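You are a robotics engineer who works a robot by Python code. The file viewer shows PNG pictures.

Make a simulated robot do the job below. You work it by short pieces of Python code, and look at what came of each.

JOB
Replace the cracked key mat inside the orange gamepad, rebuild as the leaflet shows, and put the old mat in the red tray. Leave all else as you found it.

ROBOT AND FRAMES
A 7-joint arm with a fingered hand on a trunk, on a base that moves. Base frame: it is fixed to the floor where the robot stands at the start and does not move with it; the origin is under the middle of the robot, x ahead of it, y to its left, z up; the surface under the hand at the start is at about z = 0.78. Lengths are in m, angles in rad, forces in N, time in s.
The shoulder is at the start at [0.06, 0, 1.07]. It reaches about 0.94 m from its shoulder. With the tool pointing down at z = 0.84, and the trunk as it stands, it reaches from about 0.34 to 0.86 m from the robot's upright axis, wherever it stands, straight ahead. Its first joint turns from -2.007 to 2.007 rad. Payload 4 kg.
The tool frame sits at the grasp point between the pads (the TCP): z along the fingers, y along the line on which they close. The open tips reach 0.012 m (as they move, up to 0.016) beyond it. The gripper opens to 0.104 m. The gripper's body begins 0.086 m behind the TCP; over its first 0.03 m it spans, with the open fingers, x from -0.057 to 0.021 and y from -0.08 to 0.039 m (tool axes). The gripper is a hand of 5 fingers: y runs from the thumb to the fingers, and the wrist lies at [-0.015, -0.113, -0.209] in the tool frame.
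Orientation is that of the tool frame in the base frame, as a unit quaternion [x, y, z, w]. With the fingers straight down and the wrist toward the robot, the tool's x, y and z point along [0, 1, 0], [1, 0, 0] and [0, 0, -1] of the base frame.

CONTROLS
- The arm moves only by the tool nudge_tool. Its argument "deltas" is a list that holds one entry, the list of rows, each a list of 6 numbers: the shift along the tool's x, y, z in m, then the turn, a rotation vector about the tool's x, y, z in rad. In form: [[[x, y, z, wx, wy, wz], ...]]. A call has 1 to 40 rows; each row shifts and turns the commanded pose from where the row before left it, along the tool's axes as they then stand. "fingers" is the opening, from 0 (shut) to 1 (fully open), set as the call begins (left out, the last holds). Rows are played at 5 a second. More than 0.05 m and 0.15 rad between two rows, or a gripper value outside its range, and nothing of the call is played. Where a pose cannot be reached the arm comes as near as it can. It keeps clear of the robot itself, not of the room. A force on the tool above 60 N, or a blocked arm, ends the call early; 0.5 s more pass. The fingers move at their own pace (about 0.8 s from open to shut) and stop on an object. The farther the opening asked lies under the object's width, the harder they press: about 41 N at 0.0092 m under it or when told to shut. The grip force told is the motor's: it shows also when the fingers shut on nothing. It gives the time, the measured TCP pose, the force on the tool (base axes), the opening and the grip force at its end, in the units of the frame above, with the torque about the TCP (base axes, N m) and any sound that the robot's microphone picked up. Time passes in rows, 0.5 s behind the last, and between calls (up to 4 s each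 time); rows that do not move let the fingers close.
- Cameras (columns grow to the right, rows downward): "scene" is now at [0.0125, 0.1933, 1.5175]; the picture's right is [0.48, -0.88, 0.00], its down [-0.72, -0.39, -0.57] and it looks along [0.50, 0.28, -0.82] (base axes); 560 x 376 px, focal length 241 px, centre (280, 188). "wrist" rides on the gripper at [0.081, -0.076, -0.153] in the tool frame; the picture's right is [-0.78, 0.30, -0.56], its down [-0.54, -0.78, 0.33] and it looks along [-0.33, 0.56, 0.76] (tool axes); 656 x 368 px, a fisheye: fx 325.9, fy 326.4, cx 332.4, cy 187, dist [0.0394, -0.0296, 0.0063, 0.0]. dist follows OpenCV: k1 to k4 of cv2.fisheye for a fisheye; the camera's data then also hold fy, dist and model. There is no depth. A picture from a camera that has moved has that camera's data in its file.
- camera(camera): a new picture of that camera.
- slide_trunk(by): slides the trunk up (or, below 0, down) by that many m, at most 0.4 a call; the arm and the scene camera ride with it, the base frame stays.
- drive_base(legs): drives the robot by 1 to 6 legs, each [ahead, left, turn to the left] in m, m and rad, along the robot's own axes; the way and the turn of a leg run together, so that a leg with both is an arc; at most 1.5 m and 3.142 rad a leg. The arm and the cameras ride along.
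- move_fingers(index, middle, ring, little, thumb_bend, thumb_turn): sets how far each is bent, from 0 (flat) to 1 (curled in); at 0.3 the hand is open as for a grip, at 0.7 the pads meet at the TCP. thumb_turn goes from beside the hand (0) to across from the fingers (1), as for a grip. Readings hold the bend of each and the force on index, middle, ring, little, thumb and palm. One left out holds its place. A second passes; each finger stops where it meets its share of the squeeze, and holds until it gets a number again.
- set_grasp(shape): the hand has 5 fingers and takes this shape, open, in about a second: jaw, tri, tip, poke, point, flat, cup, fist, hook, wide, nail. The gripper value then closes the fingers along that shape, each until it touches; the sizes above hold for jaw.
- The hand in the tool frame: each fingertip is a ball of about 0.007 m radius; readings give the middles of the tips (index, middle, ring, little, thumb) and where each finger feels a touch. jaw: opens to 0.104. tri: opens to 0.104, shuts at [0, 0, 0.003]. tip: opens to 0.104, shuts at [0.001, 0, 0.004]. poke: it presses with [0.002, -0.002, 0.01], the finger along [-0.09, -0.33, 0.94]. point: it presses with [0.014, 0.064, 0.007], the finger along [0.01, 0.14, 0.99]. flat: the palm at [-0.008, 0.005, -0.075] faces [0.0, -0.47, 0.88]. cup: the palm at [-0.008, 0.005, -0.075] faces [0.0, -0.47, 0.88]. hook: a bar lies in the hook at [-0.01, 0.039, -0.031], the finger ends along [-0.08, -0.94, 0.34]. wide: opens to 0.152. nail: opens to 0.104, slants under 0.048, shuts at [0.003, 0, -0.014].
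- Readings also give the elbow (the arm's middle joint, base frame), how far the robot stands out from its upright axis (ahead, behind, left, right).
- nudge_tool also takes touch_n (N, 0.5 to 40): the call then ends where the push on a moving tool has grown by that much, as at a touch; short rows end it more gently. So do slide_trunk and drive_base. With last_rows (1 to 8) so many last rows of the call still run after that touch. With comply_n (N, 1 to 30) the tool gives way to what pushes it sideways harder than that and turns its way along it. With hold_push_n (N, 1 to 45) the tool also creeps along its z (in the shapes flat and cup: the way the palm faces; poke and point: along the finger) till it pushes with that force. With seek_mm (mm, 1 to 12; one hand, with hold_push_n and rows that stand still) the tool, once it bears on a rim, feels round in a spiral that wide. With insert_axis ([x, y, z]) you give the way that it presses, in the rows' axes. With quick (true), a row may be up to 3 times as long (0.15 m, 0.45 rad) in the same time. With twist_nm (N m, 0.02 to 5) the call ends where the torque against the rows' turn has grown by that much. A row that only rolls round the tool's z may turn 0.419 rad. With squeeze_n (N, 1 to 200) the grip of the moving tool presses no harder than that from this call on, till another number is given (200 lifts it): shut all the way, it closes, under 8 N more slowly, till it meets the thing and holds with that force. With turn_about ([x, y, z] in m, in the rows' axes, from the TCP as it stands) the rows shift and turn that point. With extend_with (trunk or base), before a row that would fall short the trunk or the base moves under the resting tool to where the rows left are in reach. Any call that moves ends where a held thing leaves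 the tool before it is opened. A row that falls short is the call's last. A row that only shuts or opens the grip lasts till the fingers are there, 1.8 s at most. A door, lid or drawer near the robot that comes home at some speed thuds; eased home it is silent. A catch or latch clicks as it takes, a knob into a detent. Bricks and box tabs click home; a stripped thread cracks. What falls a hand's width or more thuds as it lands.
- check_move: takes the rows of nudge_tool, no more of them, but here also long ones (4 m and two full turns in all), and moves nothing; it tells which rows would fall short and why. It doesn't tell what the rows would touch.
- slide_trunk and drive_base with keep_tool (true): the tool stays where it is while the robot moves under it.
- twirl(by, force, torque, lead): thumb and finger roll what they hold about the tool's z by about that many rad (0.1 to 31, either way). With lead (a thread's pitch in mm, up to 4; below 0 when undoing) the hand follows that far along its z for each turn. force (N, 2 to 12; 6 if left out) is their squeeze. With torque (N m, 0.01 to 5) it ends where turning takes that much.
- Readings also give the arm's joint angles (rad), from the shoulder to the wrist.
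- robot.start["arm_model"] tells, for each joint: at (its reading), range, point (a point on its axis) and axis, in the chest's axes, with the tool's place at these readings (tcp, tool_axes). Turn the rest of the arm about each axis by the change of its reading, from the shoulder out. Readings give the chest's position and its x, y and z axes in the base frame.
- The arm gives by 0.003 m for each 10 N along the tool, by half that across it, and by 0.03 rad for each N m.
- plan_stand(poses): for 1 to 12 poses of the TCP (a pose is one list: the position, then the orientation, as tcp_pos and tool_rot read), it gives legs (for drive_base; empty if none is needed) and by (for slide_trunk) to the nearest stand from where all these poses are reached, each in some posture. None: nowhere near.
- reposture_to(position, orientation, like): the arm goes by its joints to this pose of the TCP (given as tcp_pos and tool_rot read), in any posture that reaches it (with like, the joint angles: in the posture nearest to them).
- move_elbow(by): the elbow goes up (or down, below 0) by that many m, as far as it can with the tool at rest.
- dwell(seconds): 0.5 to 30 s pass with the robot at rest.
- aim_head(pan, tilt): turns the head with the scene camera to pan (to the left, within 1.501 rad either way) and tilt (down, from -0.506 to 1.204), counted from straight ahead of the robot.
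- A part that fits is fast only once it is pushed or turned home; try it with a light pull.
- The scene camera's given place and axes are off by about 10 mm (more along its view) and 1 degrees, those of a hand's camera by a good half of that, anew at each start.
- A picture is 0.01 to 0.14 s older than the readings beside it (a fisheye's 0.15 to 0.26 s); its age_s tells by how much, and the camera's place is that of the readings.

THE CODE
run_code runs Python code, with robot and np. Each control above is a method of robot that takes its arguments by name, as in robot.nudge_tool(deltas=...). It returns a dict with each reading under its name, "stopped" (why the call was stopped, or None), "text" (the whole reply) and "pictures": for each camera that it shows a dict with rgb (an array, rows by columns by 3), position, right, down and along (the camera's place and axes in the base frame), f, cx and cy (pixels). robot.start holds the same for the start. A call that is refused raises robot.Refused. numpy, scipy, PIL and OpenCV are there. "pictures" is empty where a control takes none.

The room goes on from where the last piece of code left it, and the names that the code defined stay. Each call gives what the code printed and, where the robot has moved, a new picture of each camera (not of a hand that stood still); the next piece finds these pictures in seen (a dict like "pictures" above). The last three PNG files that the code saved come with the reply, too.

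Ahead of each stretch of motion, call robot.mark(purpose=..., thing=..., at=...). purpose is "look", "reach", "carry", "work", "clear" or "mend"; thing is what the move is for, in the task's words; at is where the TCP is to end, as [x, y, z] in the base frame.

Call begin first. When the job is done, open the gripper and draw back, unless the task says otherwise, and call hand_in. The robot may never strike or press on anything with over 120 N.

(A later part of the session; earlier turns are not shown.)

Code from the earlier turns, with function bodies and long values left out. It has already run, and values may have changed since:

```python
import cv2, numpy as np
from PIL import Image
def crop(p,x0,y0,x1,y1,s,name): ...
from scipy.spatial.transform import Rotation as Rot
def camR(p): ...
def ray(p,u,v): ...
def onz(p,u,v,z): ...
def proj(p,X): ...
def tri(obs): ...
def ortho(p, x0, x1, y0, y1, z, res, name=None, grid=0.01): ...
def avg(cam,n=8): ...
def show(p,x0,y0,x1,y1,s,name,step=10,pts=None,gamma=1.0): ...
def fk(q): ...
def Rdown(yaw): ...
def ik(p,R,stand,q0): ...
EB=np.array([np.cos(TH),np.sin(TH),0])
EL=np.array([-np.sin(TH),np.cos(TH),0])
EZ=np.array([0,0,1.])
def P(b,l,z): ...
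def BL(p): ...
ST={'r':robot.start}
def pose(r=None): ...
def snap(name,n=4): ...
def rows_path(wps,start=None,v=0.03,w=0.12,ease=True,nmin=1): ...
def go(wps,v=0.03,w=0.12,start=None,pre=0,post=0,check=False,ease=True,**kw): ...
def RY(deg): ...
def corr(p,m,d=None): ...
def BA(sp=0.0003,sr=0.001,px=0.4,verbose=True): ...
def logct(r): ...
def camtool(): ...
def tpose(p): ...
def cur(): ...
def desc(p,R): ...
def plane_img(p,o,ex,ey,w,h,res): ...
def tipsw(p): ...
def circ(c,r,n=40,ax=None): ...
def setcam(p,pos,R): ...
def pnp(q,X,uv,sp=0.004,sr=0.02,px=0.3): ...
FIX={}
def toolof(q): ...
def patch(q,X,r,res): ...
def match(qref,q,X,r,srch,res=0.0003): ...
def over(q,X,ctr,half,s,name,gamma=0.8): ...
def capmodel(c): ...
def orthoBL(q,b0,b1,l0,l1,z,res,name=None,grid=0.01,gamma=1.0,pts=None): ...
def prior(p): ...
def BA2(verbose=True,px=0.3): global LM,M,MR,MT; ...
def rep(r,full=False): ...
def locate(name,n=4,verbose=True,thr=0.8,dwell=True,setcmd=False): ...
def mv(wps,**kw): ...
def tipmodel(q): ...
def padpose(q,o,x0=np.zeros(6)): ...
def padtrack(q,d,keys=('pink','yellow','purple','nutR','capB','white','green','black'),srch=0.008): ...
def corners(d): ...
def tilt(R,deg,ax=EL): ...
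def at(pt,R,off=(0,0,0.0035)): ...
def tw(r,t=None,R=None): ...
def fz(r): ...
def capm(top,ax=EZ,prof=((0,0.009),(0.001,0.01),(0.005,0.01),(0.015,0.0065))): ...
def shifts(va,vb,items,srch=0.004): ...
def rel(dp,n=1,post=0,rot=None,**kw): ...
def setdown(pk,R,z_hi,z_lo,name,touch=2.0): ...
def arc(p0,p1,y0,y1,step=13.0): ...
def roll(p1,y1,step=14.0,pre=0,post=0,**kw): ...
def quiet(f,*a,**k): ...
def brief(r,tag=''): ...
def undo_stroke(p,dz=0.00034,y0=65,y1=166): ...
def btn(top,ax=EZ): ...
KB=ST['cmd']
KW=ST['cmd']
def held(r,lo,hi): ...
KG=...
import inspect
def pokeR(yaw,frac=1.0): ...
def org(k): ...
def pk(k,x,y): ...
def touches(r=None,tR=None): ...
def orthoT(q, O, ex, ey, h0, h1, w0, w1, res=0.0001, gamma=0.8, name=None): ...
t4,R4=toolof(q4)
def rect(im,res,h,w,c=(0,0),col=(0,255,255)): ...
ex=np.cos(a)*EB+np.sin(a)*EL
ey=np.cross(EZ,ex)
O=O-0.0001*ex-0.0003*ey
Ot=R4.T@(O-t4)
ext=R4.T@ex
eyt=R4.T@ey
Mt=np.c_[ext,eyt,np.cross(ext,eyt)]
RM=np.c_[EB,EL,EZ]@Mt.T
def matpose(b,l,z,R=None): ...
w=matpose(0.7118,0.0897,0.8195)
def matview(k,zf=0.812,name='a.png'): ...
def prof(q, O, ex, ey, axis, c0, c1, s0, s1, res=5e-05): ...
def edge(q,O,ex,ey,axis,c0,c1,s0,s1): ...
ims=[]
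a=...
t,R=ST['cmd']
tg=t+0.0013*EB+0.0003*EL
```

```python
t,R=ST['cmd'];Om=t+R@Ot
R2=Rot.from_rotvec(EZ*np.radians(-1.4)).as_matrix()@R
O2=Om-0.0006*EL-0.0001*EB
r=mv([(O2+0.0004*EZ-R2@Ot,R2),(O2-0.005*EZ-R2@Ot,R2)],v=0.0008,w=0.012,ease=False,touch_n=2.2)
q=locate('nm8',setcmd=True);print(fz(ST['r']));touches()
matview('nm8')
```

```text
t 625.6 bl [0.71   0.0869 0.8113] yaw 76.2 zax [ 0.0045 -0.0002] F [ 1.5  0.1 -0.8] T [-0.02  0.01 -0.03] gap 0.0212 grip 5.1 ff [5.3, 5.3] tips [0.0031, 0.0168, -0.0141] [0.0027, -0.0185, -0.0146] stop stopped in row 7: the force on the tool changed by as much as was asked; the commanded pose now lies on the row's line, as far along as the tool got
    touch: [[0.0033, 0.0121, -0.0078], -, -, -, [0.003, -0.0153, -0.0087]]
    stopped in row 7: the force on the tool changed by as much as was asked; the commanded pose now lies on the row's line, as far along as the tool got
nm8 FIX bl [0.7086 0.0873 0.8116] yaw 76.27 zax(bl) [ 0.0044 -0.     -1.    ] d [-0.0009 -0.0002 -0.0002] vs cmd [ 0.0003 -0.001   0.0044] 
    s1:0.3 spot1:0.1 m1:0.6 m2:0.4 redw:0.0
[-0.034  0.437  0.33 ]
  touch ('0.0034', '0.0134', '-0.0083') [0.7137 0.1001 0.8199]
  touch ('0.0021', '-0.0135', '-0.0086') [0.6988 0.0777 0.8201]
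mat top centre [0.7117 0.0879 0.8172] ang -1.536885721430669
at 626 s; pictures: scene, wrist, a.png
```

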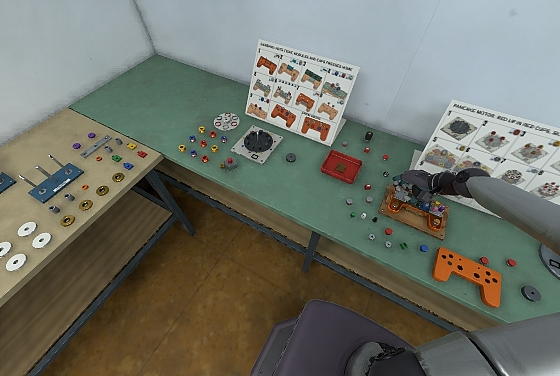

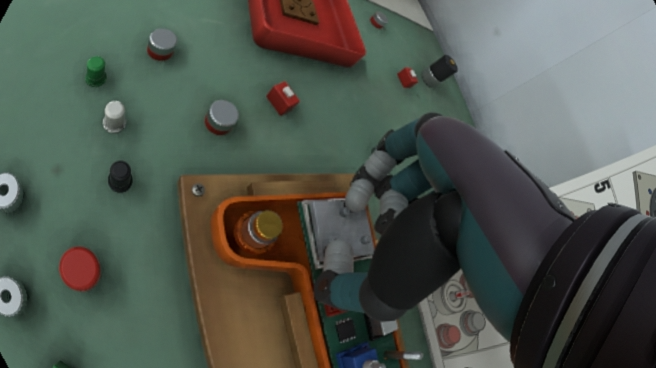

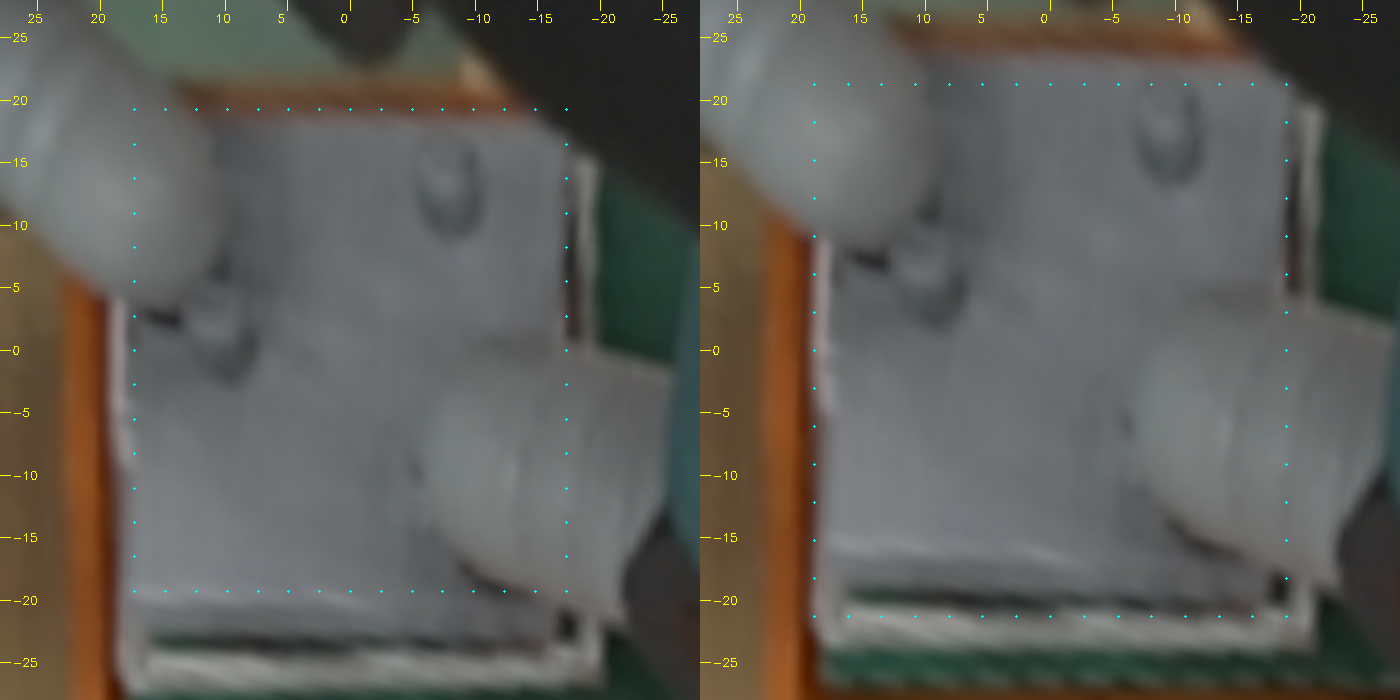

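```python
t,R=ST['cmd'];Om=t+R@Ot
piv=Om+0.0195*EB-0.005*EZ
Q=Rot.from_rotvec(EL*np.radians(-2.5)).as_matrix()
w1=(piv+Q@(t-piv),Q@R)
w2=(w1[0]-0.0011*EB+0.0002*EL,w1[1])
w3=(t-0.0009*EB+0.0002*EL-0.0045*EZ,R)
r=mv([w1,w2,w3],v=0.0008,w=0.015,ease=False,touch_n=3.5)
q=locate('nm9',setcmd=True);print(fz(ST['r']));touches()
matview('nm9')
```

```text
t 628.0 bl [0.7066 0.0883 0.811 ] yaw 76.2 zax [0.0439 0.0004] F [-0.1 -1.6  0. ] T [ 0.02  0.02 -0.03] gap 0.0213 grip 5.0 ff [4.5, 5.4] tips [0.0028, 0.0178, -0.0132] [0.0022, -0.0192, -0.015] stop stopped in row 7: the force on the tool changed by as much as was asked; the commanded pose now lies on the row's line, as far along as the tool got
    touch: [[0.0029, 0.0126, -0.0085], -, -, -, [0.0022, -0.0136, -0.0082]]
    stopped in row 7: the force on the tool changed by as much as was asked; the commanded pose now lies on the row's line, as far along as the tool got
nm9 FIX bl [0.7075 0.0883 0.8113] yaw 76.33 zax(bl) [ 0.0461  0.0011 -0.9989] d [-0.0003 -0.0004  0.    ] vs cmd [-0.0002  0.0008  0.0042] 
    s1:0.3 spot1:0.2 m1:0.9 m2:0.5 redw:0.1
[-0.2903 -0.7457  0.54  ]
  touch ('0.0026', '0.0132', '-0.0085') [0.7128 0.1005 0.8201]
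  touch ('0.0024', '-0.0142', '-0.0082') [0.6967 0.0783 0.819 ]
mat top centre [0.7103 0.089  0.8171] ang -1.5055856154382987
at 629 s; pictures: scene, wrist, a.png
```

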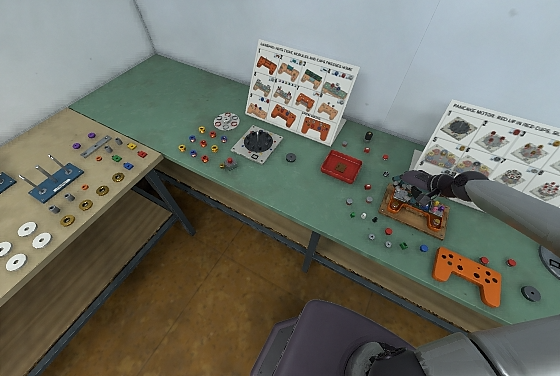

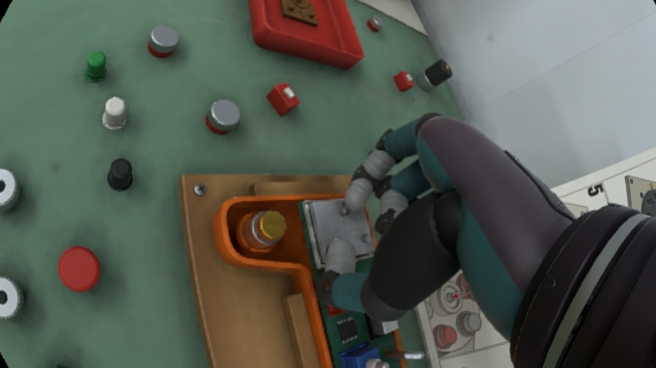

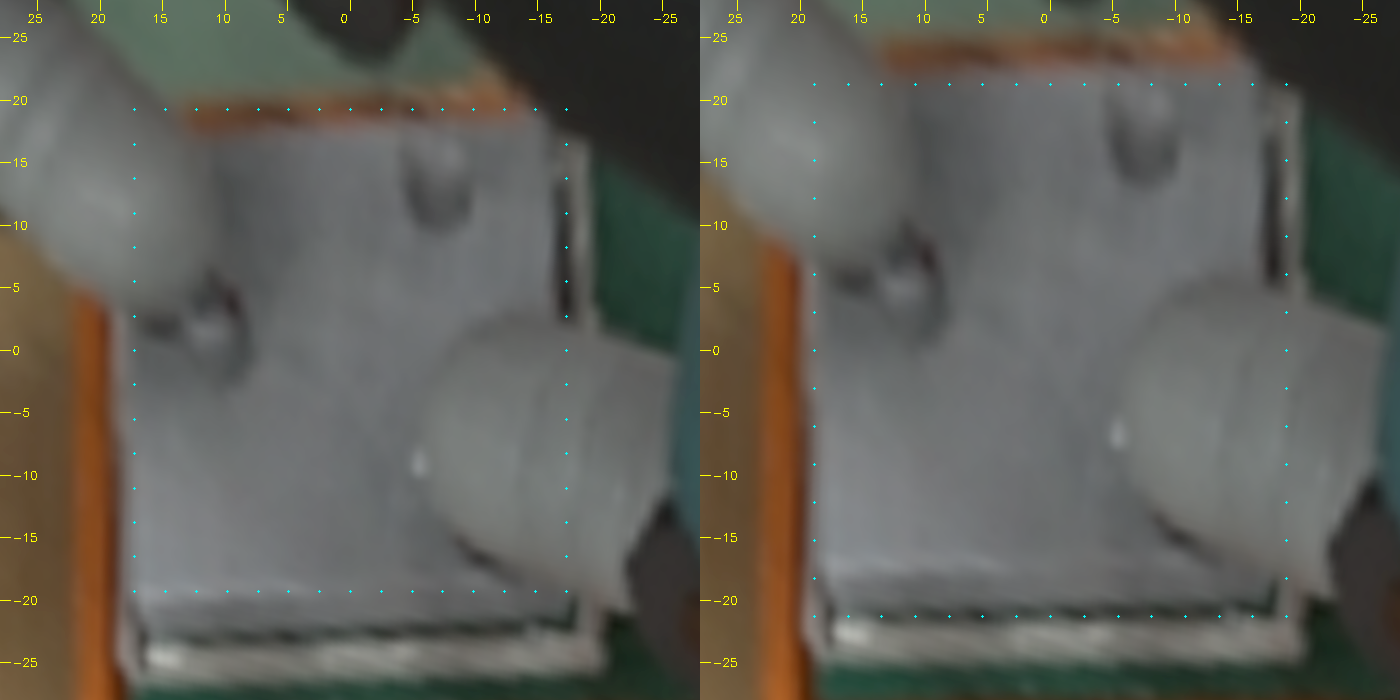

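```python
q=FIX['nm9'];t,R=toolof(q)
def ray(q,u,v):
    a=onz(q,u,v,0.8);d=a-q['position'];return q['position'],d/np.linalg.norm(d)
def onx(q,u,v,x):
    t,R=toolof(q);o,d=ray(q,u,v);o=R.T@(o-t);d=R.T@d;s=(x-o[0])/d[0];return o+s*d
box=[P(0.7015+i*0.0085,0.053+j*0.0085,z) for i in (-1,1) for j in (-1,1) for z in (0.8225,)]+[P(0.7019,0.0533,0.8325),P(0.7268,0.0552,0.838)]
over(q,tipmodel(q)+[np.array(box)],P(0.70,0.07,0.825),70,7,'a.png',0.6)
for x in (0.009,0.011,0.013):
    J=onx(q,324,287,x);print(x,J.round(4),BL(t+R@J))
```

```text
Traceback (most recent call last):
  File "code126", line 3, in ray
    a=onz(q,u,v,0.8);d=a-q['position'];return q['position'],d/np.linalg.norm(d)
  File "code2", line 16, in onz
    d=ray(p,u,v);return p['position']+d*(z-p['position'][2])/d[2]
  File "code126", line 3, in ray
    a=onz(q,u,v,0.8);d=a-q['position'];return q['position'],d/np.linalg.norm(d)
  File "code2", line 16, in onz
    d=ray(p,u,v);return p['position']+d*(z-p['position'][2])/d[2]
RecursionError: maximum recursion depth exceeded
at 629 s; pictures: a.png
```

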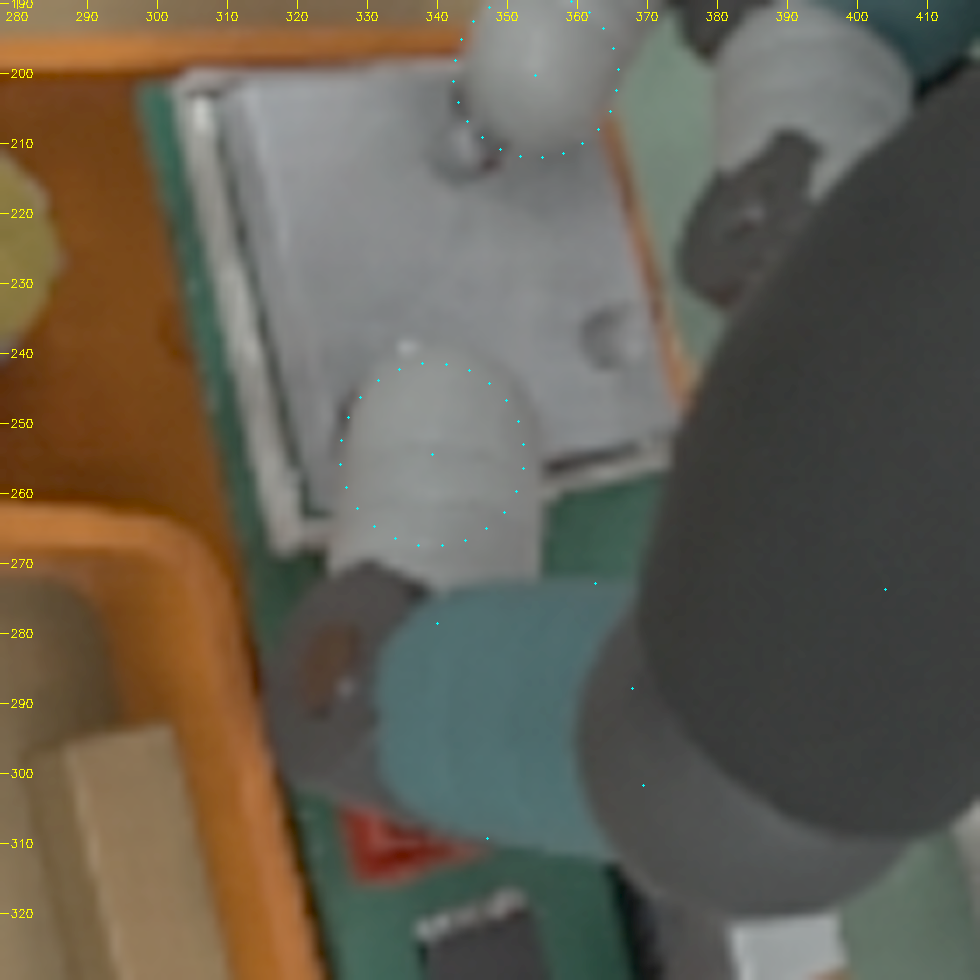

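```python
import linecache
exec(''.join(linecache.getlines('code2')[3:14]))
def onx(q,u,v,x):
    t,R=toolof(q);o=R.T@(q['position']-t);d=R.T@ray(q,u,v);s=(x-o[0])/d[0];return o+s*d
for x in (0.007,0.009,0.011,0.013):
    J=onx(q,326,287,x);print(x,J.round(4),BL(t+R@J))
print(ST['r']['text'])
# old mat for reference, same kind of view
ims=[]
for k in ('g1','m2','om1','om2'):
    ims.append(rect(orthoT(FIX[k],P(0.7130,0.0896,0.812),EB,EL,-0.028,0.028,-0.028,0.028,res=0.00008,gamma=0.6),0.00008,0.0425,0.0378)[:700,:700])
Image.fromarray(np.vstack([np.hstack(ims[:2]),np.hstack(ims[2:])])).save('a.png')
```

```text
0.007 [ 0.007  -0.0411 -0.0211] [0.6765 0.0593 0.831 ]
0.009 [ 0.009  -0.0424 -0.0247] [0.674  0.0595 0.8345]
0.011 [ 0.011  -0.0437 -0.0282] [0.6714 0.0597 0.8379]
0.013 [ 0.013  -0.0449 -0.0318] [0.6689 0.0598 0.8413]
time: 628.5
tcp_pos: [0.618, 0.3542, 0.8111]
tool_rot: [0.118, 0.993, 0.012, 0.02]
wrist_force: [-0.5, -1.0, -0.3]
mean force: [0.02, -0.8, 0.54]
wrist_torque: [0.01, 0.02, -0.05]
finger_gap: 0.0213
grip_force: 5.0
shape: nail
bend: [0.72, 1.0, 1.0, 1.0, 0.5, 1.0]
finger forces: [4.4, 0.0, 0.0, 0.1, 5.4, 0.0]
fingertips: [[0.0027, 0.0176, -0.0128], [-0.009, -0.0027, -0.0568], [-0.0248, -0.0055, -0.0641], [-0.0363, -0.0061, -0.0691], [0.0022, -0.0192, -0.015]]
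touch: [[0.0026, 0.0132, -0.0085], -, -, -, [0.0024, -0.0142, -0.0082]]
joint angles: [0.757, 1.168, 0.969, 1.593, -0.597, 0.408, -0.785]
elbow: [0.4282, -0.0095, 1.2038]
trunk travel left (down, up): [-0.647, 0.343]
robot x, y, heading: [0.0703, 0.0859, 0.392]
stands out: [0.669, 0.276, 0.276, 0.305]
chest position: [0.0748, 0.085, 1.0677]
chest axes: [[0.9242, 0.3819, -0.0017], [-0.3819, 0.9242, 0.0001], [0.0017, 0.0006, 1.0]]
head pan, tilt: [0.501, 0.956]
at 629 s; pictures: a.png
```

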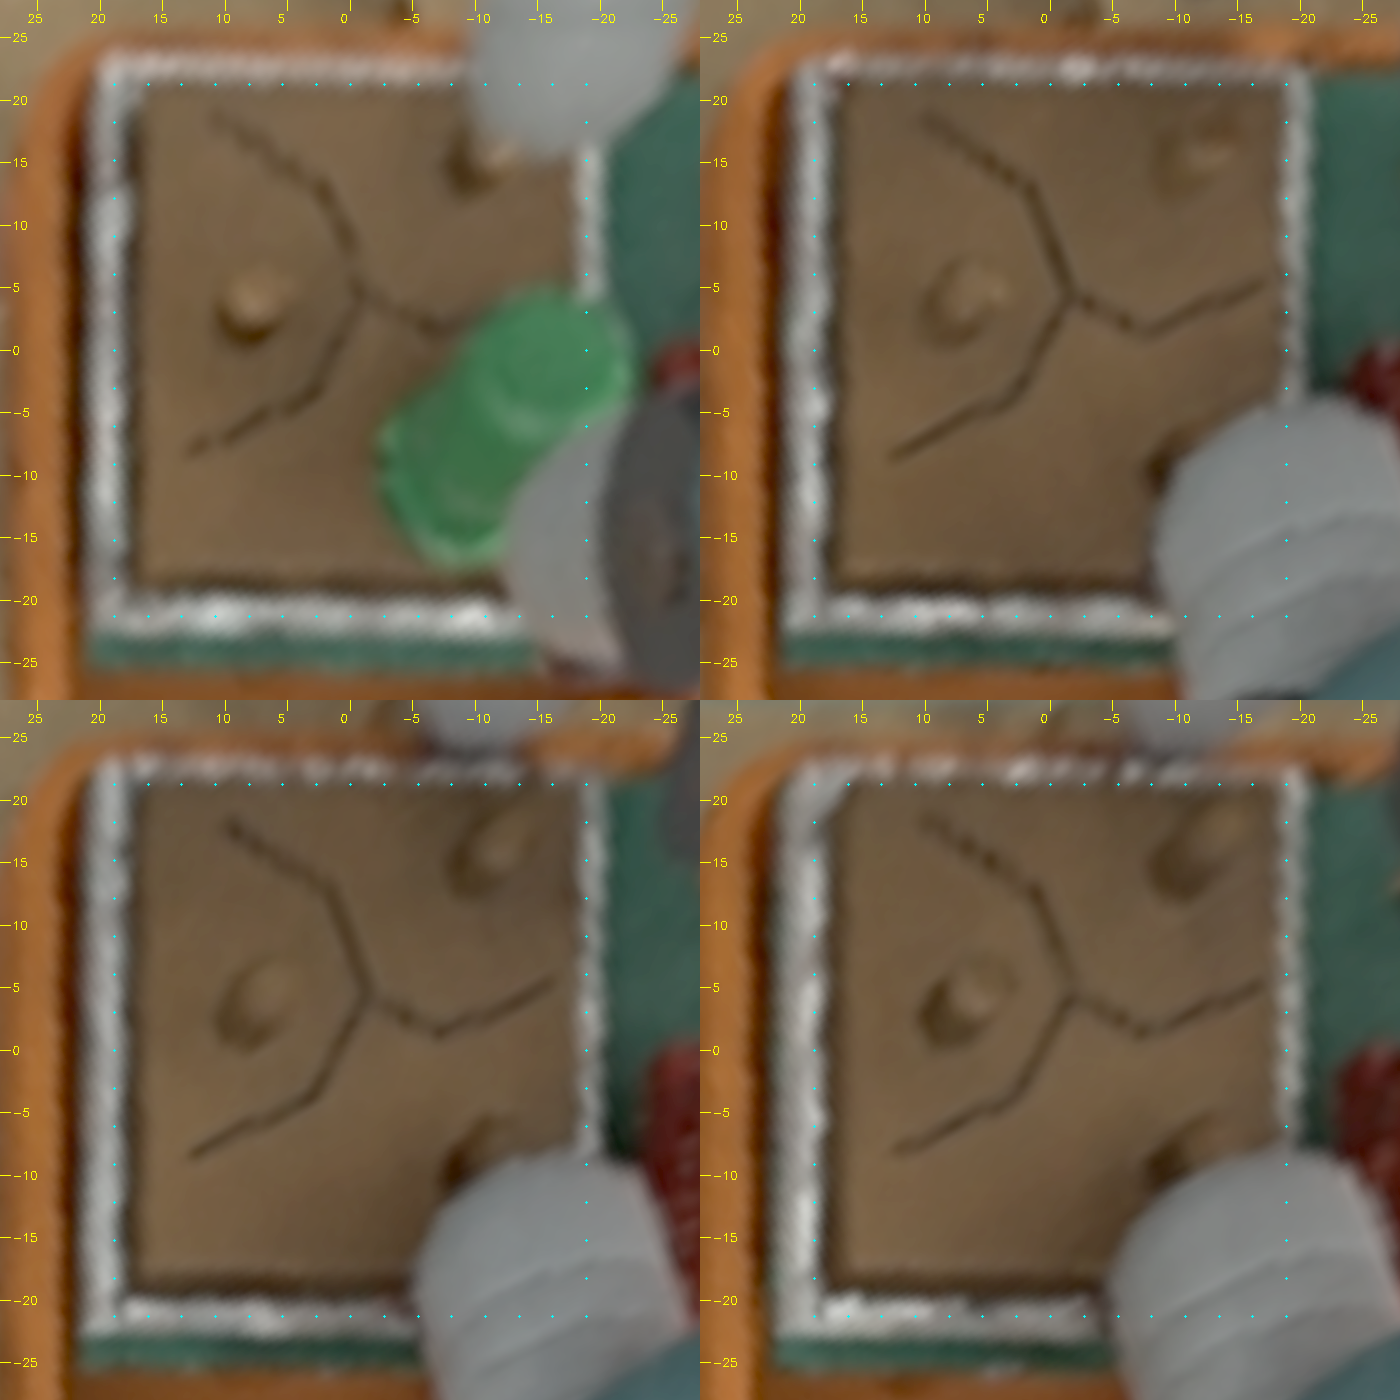

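```python
robot.mark(purpose='clear',thing='new key mat',at=[float(x) for x in ST['cmd'][0]+0.001*EZ])
r=rel(0.001*EZ,n=2,post=2,fingers=0.255)
q=locate('nm10',setcmd=True);print(fz(ST['r']));touches()
matview('nm10')
```

```text
t 630.0 bl [0.7068 0.0885 0.8111] yaw 76.2 zax [0.0439 0.0004] F [-1.  -0.4  0.4] T [ 0.01  0.01 -0.01] gap 0.0261 grip 0.0 ff [0.0, 0.4] tips [0.0031, 0.0203, -0.0132] [0.0023, -0.0206, -0.0149] stop None
    mean force: [-0.43, -0.13, 0.06]
    touch: [-, -, -, -, [-0.0044, -0.0318, -0.0107]]
nm10 FIX bl [0.7076 0.0883 0.8115] yaw 76.28 zax(bl) [ 0.0451  0.0007 -0.999 ] d [-0.0003 -0.0007  0.0002] vs cmd [ 0.0001  0.     -0.0008] 
    s1:0.2 spot1:0.2 m1:0.7 m2:0.5 redw:0.1
[-0.3152  0.1535  0.25  ]
  touch ('-0.0033', '-0.0319', '-0.0111') [0.6908 0.0607 0.8219]
mat top centre [0.7104 0.089  0.8173] ang -1.5564921585838773
at 630 s; pictures: scene, wrist, a.png
```

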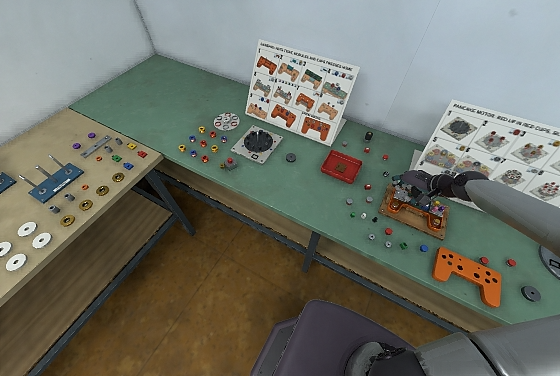

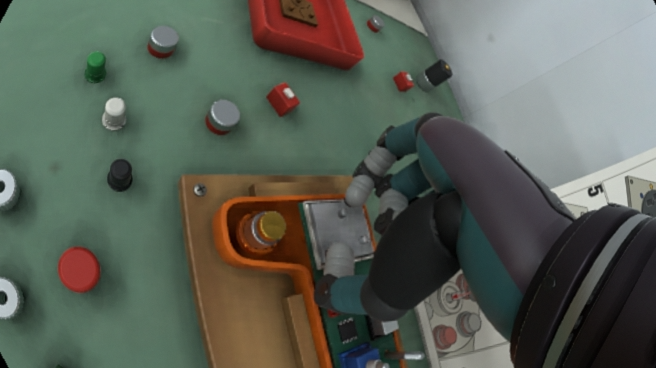

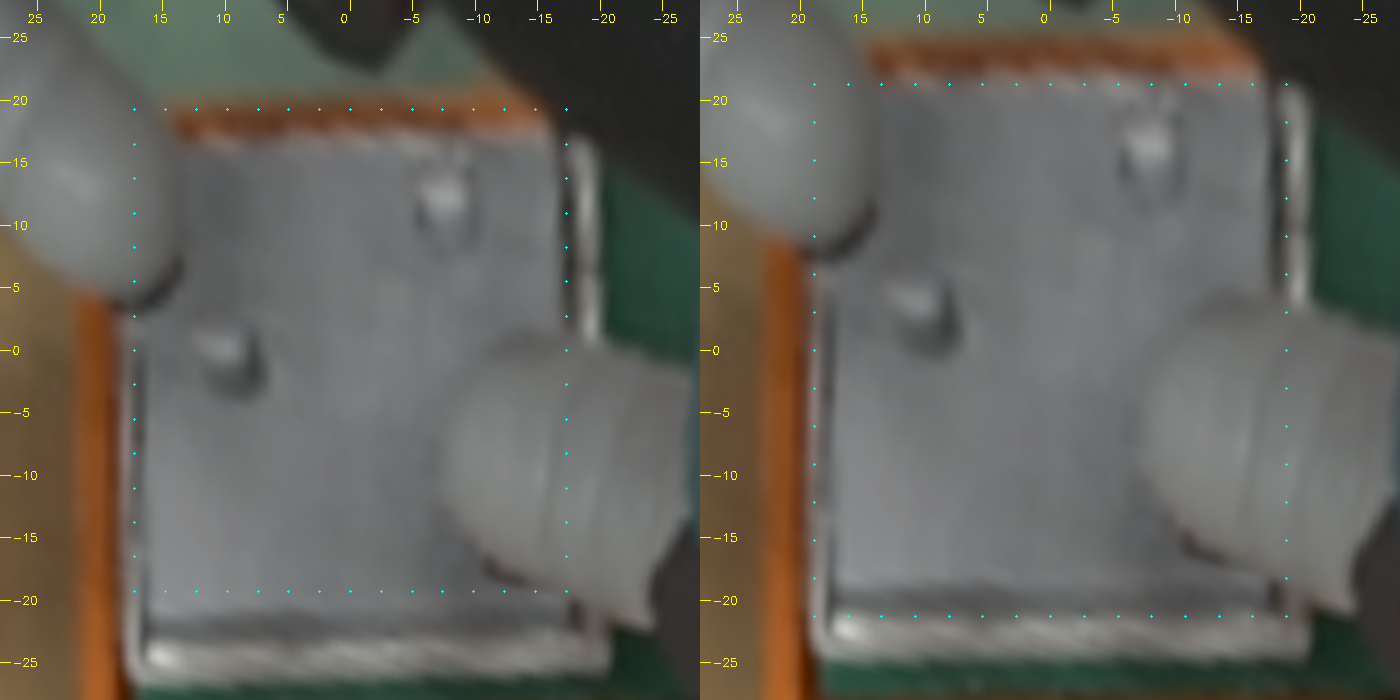

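```python
t,R=ST['cmd']
robot.mark(purpose='clear',thing='new key mat',at=[float(x) for x in P(0.69,0.11,0.85)])
r=mv([(t+0.012*EZ+0.001*EL,R),(t+0.028*EZ+0.004*EL,RY(74)),(P(0.69,0.115,0.852),RY(62))],v=0.015)
r=rep(robot.set_grasp(shape='tip'))
q=locate('bt0',setcmd=True)
orthoBL(q,0.68,0.745,0.04,0.125,0.8137,0.0001,'a.png',0.005,0.8)
orthoBL(q,0.55,0.61,0.115,0.225,0.795,0.0001,'b.png',0.005,0.8)
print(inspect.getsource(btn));print(BL(KG),BL(KW),BL(KB))
```

```text
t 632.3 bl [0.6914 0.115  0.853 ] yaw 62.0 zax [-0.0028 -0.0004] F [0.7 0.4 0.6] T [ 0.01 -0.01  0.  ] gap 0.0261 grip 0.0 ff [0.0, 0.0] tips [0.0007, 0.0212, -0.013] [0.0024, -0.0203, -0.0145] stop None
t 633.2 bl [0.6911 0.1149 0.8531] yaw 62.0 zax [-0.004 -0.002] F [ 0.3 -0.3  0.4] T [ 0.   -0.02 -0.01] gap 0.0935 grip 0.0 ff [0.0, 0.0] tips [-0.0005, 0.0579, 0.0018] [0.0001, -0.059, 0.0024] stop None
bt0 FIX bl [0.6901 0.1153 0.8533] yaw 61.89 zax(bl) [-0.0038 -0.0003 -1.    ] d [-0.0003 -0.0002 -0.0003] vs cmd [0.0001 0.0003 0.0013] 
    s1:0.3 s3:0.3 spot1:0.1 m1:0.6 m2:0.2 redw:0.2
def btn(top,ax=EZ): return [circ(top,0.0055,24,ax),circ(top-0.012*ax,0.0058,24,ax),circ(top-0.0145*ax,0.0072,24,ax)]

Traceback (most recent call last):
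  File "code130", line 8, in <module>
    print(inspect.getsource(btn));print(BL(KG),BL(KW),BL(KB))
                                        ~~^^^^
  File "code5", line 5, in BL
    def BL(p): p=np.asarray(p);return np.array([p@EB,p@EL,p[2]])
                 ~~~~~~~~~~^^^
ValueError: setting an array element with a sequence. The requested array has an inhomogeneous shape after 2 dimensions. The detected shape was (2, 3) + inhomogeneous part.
at 634 s; pictures: scene, wrist, a.png, b.png
```

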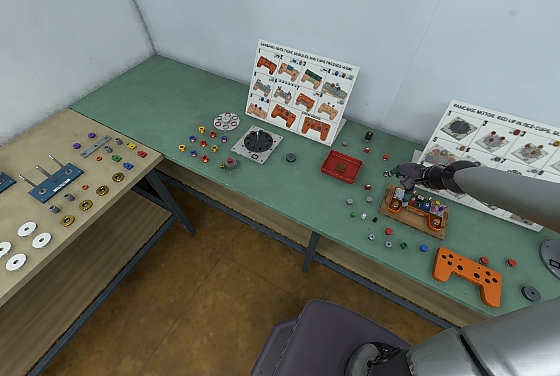

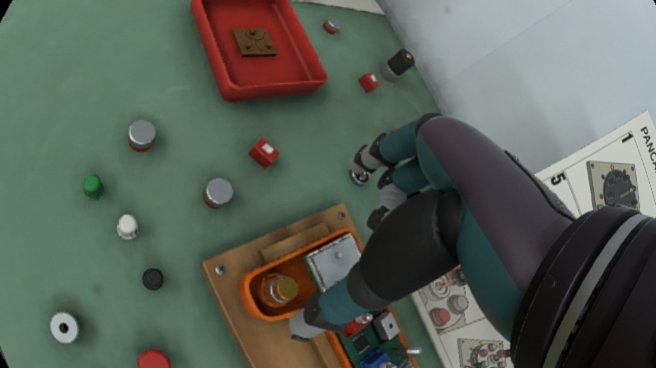

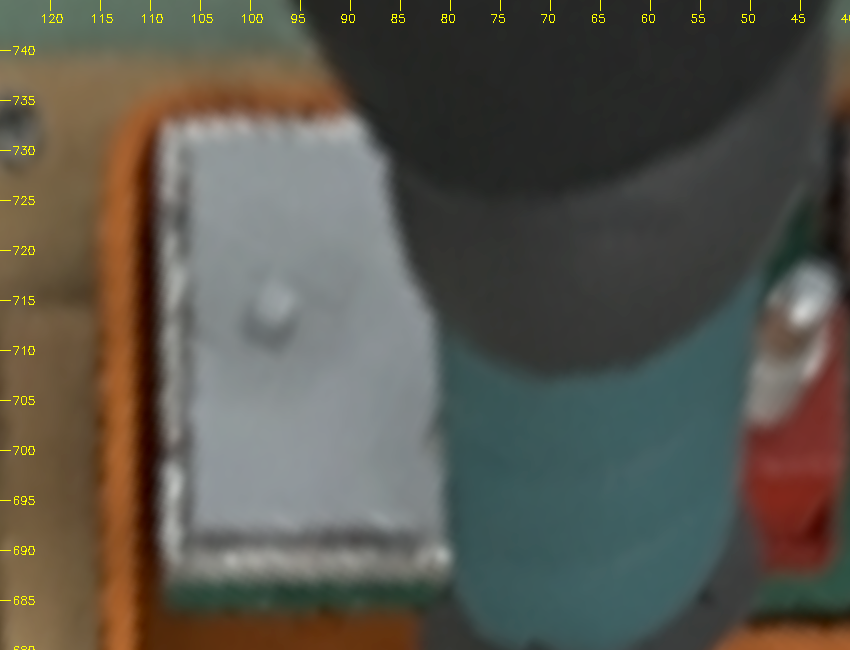

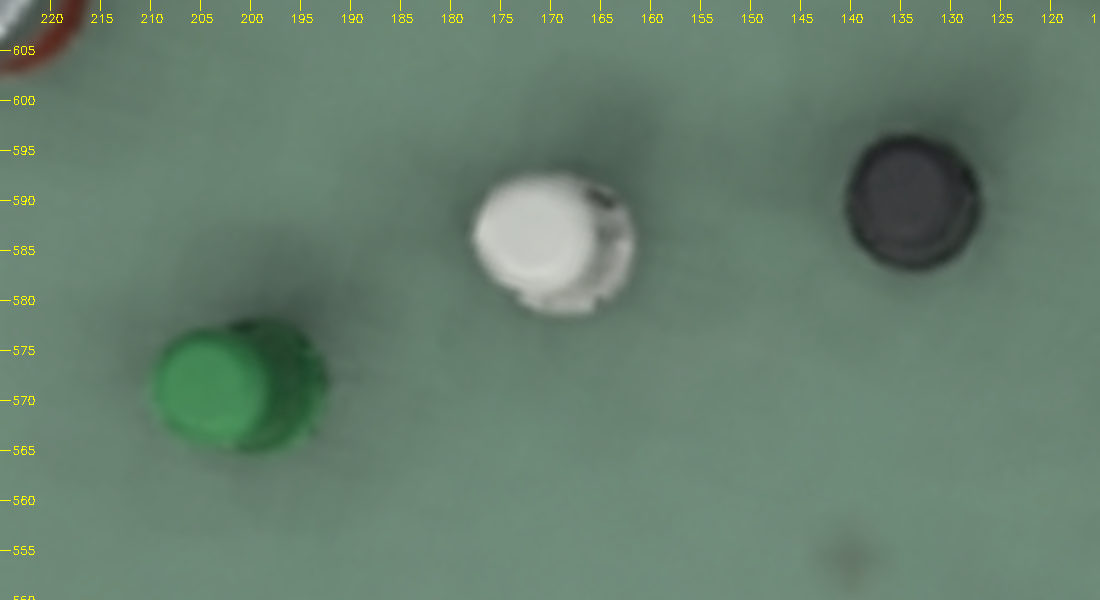

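```python
GT=P(0.5712,0.2042,0.795);RG=RY(28)
pg=P(0.5712,0.2042,0.7955)
robot.mark(purpose='reach',thing='green button',at=[float(x) for x in pg])
r=mv([(P(0.60,0.182,0.838),RY(34)),(pg+0.022*EZ,RG),(pg+0.008*EZ,RG),(pg,RG)],v=0.022,fingers=0.18)
q=locate('bg1',setcmd=True);print(fz(ST['r']));tw(ST['r'],*ST['fix'])
over(q,tipmodel(q)+btn(GT),GT,45,9,'a.png',0.8)
```

```text
t 636.6 bl [0.5724 0.2052 0.7942] yaw 27.9 zax [ 0.0008 -0.0044] F [ 1.6 -0.1 -0.4] T [ 0.01 -0.01  0.03] gap 0.0209 grip 0.0 ff [0.0, 0.0] tips [-0.0003, 0.0156, 0.0038] [0.0002, -0.0172, 0.0027] stop None
bg1 FIX bl [0.573  0.2046 0.7945] yaw 27.94 zax(bl) [ 0.0022 -0.0047 -1.    ] d [ 0.0006 -0.001  -0.0001] vs cmd [ 0.0018  0.0004 -0.001 ] 
    spot1:0.2 m2:1.7 redw:0.1 bear:0.1
[ 0.2094  0.0859 -0.35  ]
bend [0.62, 0.93, 0.95, 0.96, 0.62, 1.0] ff [0.0, 0.0, 0.0, 0.1, 0.0, 0.0] F [-0.4, -0.8, -0.4]
[[0.5895 0.2066 0.7904]
 [0.5707 0.1962 0.8415]
 [0.5682 0.1788 0.8506]
 [0.5681 0.1671 0.8564]
 [0.5558 0.2032 0.7917]]
at 637 s; pictures: scene, wrist, a.png
```

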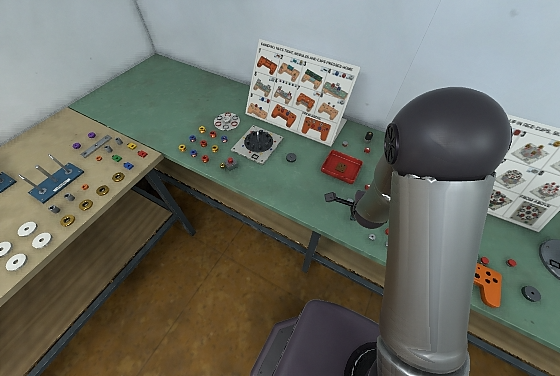

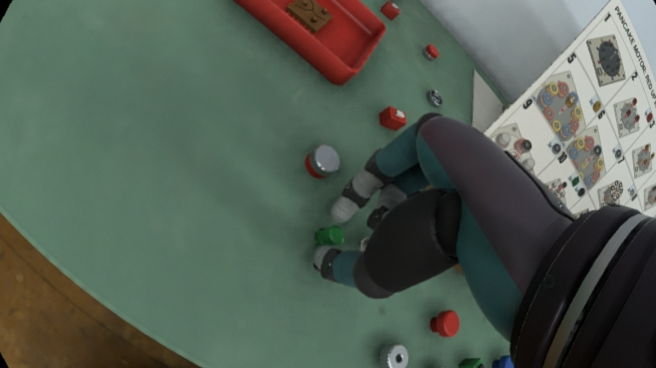

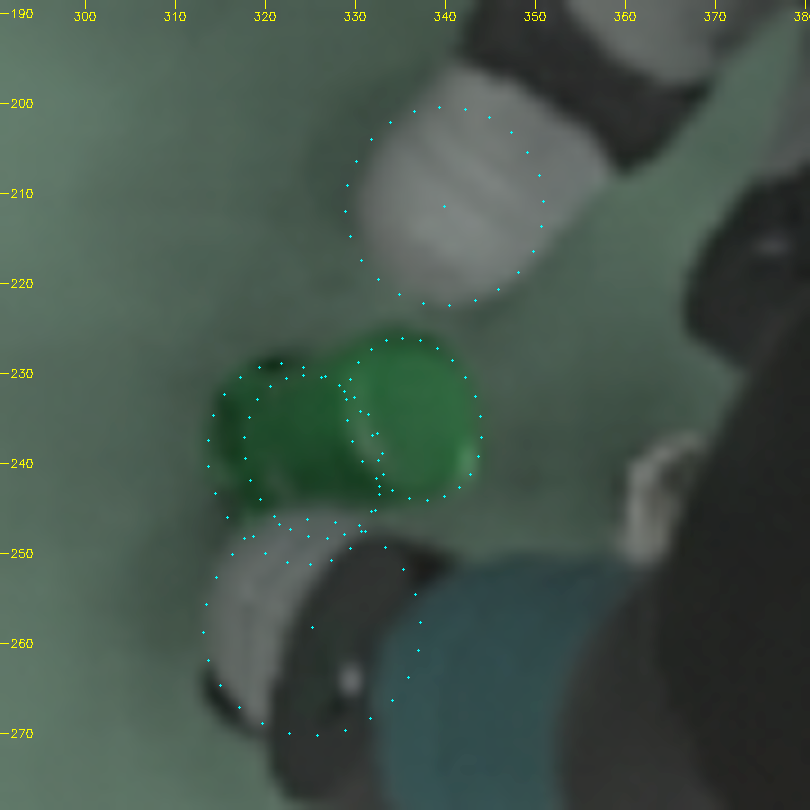

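```python
r=rel(-0.0012*EB-0.0003*EL+0.0005*EZ,n=1,post=3,fingers=0.0,squeeze_n=5)
q=locate('bg2',setcmd=True);touches();t,R=ST['fix']
over(q,tipmodel(q)+btn(GT),GT,45,9,'a.png',0.8)
print(held(ST['r'],0.008,0.015))
```

```text
t 638.4 bl [0.5714 0.2052 0.7954] yaw 27.9 zax [ 0.0008 -0.0044] F [-0.4 -0.1  1. ] T [-0.03 -0.01  0.02] gap 0.0114 grip 5.0 ff [3.6, 3.6] tips [0.0006, 0.0114, 0.0037] [-0.0003, -0.0118, 0.002] stop None
    mean force: [-0.42, -0.04, 0.17]
    touch: [[0.0011, 0.0067, 0.0042], -, -, -, [0.0013, -0.0065, 0.0026]]
bg2 FIX bl [0.5708 0.2036 0.7953] yaw 27.93 zax(bl) [ 0.0016 -0.0046 -1.    ] d [-0.0001 -0.0017 -0.0003] vs cmd [-0.001  -0.0007  0.0004] 
    spot1:0.2 m2:0.6 redw:0.2 bear:0.1
  touch ('0.0017', '0.0067', '0.0035') [0.5773 0.2059 0.7918]
  touch ('0.0009', '-0.0061', '0.0025') [0.5646 0.204  0.7928]
True
at 639 s; pictures: scene, wrist, a.png
```

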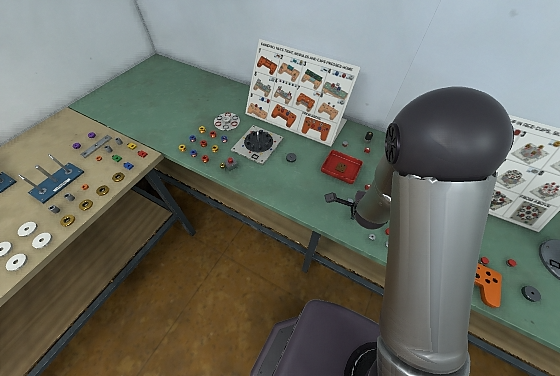

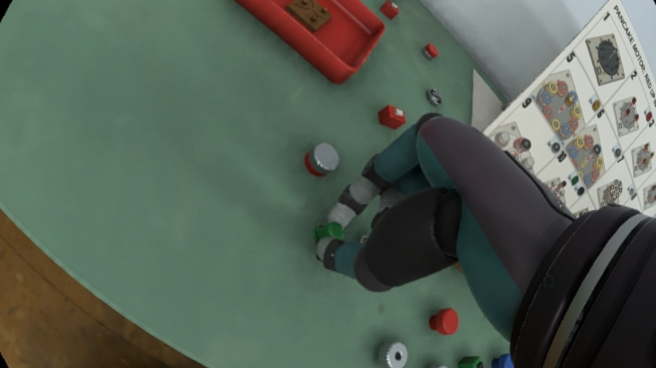

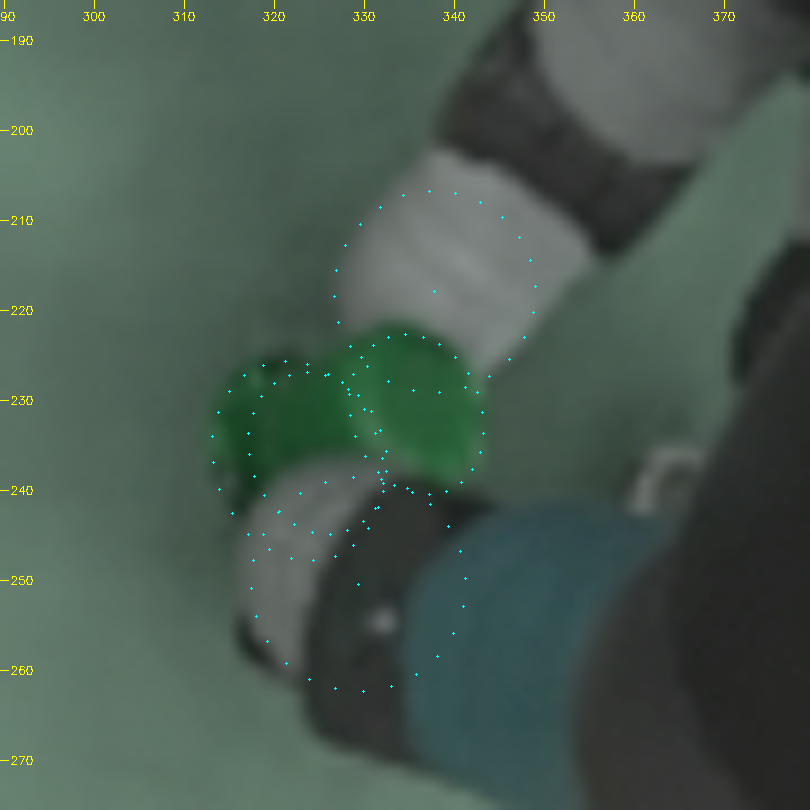

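```python
t,R=ST['fix'];Bt=R.T@(GT+0.0006*EB+0.0004*EL-t);Ba=R.T@EZ;print(Bt,Ba)
def btnpose(b,l,z,R): return (P(b,l,z)-R@Bt,R)
RG2=R.copy()
w=btnpose(0.7004,0.0802,0.8365,RG2)
robot.mark(purpose='carry',thing='green button',at=[float(x) for x in w[0]-0.0078*EZ])
r=mv([(t+0.012*EZ,RG2),(t+0.04*EZ+0.02*EB-0.02*EL,RG2),(w[0]+0.016*EZ-0.012*EB+0.012*EL,RG2),(w[0]+0.008*EZ,RG2),w],v=0.022)
def btnview(k,pegs,name='a.png'):
    q=FIX[k];t,R=toolof(q);top=t+R@Bt;print('btn top',BL(top),'base',BL(top-0.015*(R@Ba)))
    X=btn(top,R@Ba)+[circ(p_,0.0024,12,EZ) for p_ in pegs]+[np.array(pegs)+0.004*EZ]
    return over(q,X,top-0.012*EZ,45,10,name,0.7)
PEGS=[P(0.7004,0.0802,0.8137),P(0.7244,0.0806,0.8137),P(0.7122,0.0983,0.8137)]
q=locate('bg3',setcmd=True);touches();btnview('bg3',PEGS)
orthoBL(q,0.68,0.745,0.06,0.125,0.8137,0.0001,'b.png',0.005,0.8)
```

```text
[0.0009 0.0011 0.0003] [-0.0047  0.0012 -1.    ]
t 641.8 bl [0.7004 0.0785 0.8354] yaw 27.9 zax [ 0.0008 -0.0044] F [ 0.5 -0.2 -0.1] T [-0.01 -0.01  0.02] gap 0.0115 grip 5.6 ff [4.1, 4.0] tips [0.0006, 0.0114, 0.0037] [-0.0003, -0.0118, 0.002] stop None
    touch: [[0.0015, 0.0051, 0.0026], -, -, -, [0.001, -0.0057, 0.0031]]
bg3 FIX bl [0.6995 0.0806 0.8354] yaw 27.92 zax(bl) [ 0.0015 -0.0044 -1.    ] d [-0.0004  0.0008  0.    ] vs cmd [ 0.0001  0.0014 -0.0015] 
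    s1:0.0 m1:0.5 m2:0.3 redw:0.2
  touch ('0.0008', '0.0063', '0.0035') [0.7057 0.082  0.8319]
  touch ('0.0016', '-0.0061', '0.0031') [0.6933 0.0816 0.8322]
btn top [0.7005 0.0816 0.835 ] base [0.7005 0.0816 0.82  ]
at 642 s; pictures: scene, wrist, a.png, b.png
```

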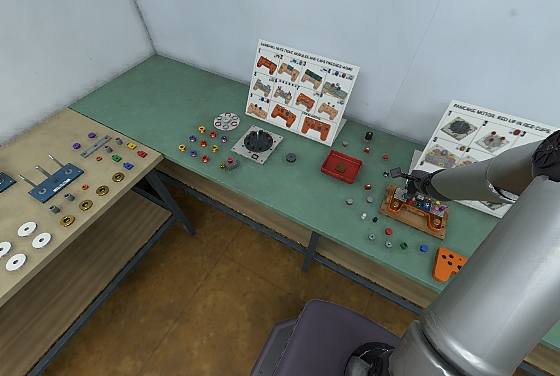

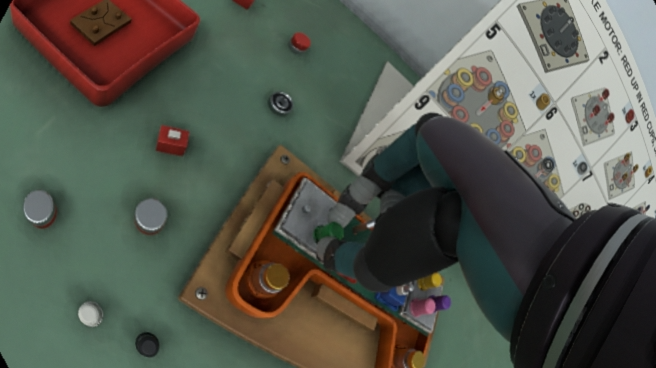

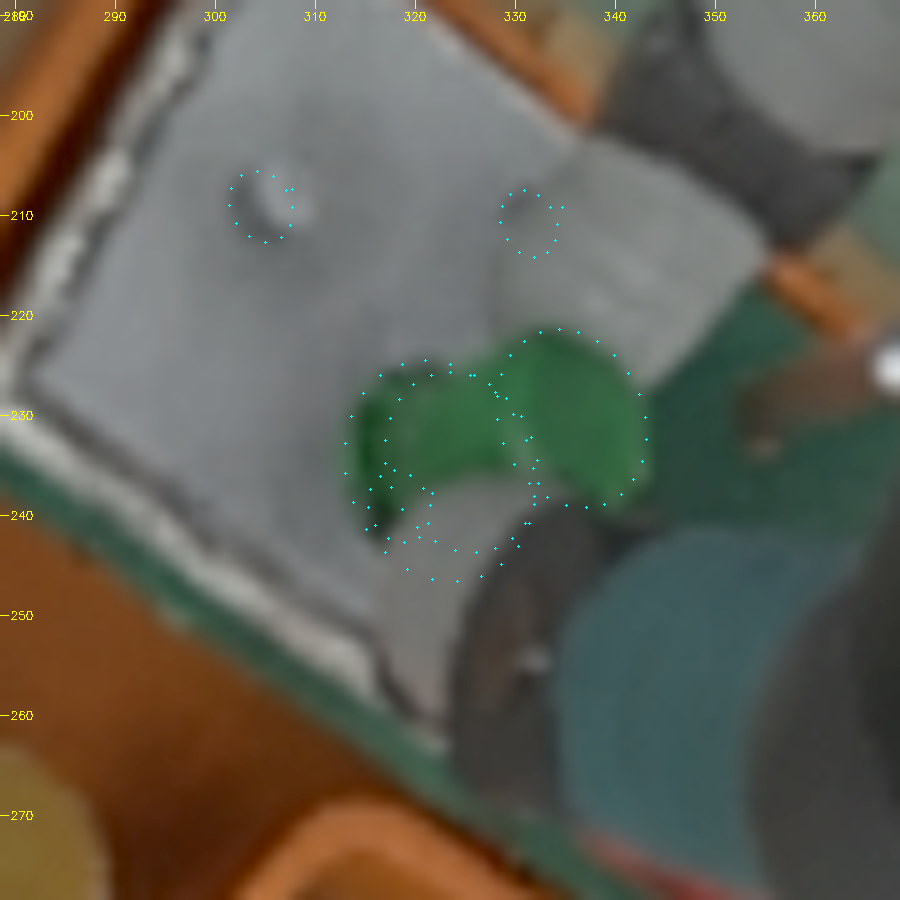

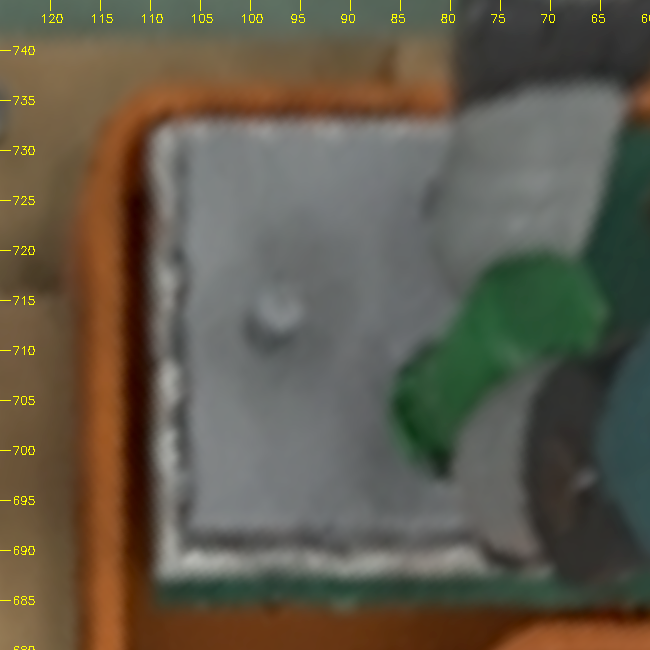

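```python
R=ST['cmd'][1]
r=mv([btnpose(0.7002,0.0802,0.8340,R),btnpose(0.7002,0.0802,0.8272,R)],v=0.0012,ease=False,touch_n=2.2)
q=locate('bg4',setcmd=True);print(fz(ST['r']));touches();btnview('bg4',PEGS)
```

```text
t 644.1 bl [0.6991 0.0795 0.8334] yaw 27.9 zax [ 0.0008 -0.0044] F [-0.4  0.5  0.2] T [ 0.   -0.04 -0.01] gap 0.0116 grip 4.9 ff [4.2, 4.2] tips [0.0007, 0.011, 0.0022] [-0.0003, -0.0118, 0.002] stop stopped in row 7: the force on the tool changed by as much as was asked; the commanded pose now lies on the row's line, as far along as the tool got
    touch: [[0.0005, 0.0061, 0.0033], -, -, -, [0.001, -0.0068, 0.0019]]
    stopped in row 7: the force on the tool changed by as much as was asked; the commanded pose now lies on the row's line, as far along as the tool got
bg4 FIX bl [0.699  0.0795 0.8326] yaw 27.97 zax(bl) [ 0.0016 -0.004  -1.    ] d [-0.0003 -0.0001 -0.0005] vs cmd [-0.0002  0.0003  0.0051] 
    s1:0.1 m1:0.3 m2:0.3 redw:0.2
[ 0.3401 -0.4566 -0.12  ]
  touch ('0.001', '0.0058', '0.0035') [0.7047 0.081  0.8291]
  touch ('0.0007', '-0.0057', '0.0019') [0.6933 0.0797 0.8307]
btn top [0.7    0.0805 0.8323] base [0.7    0.0805 0.8173]
at 645 s; pictures: scene, wrist, a.png
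```

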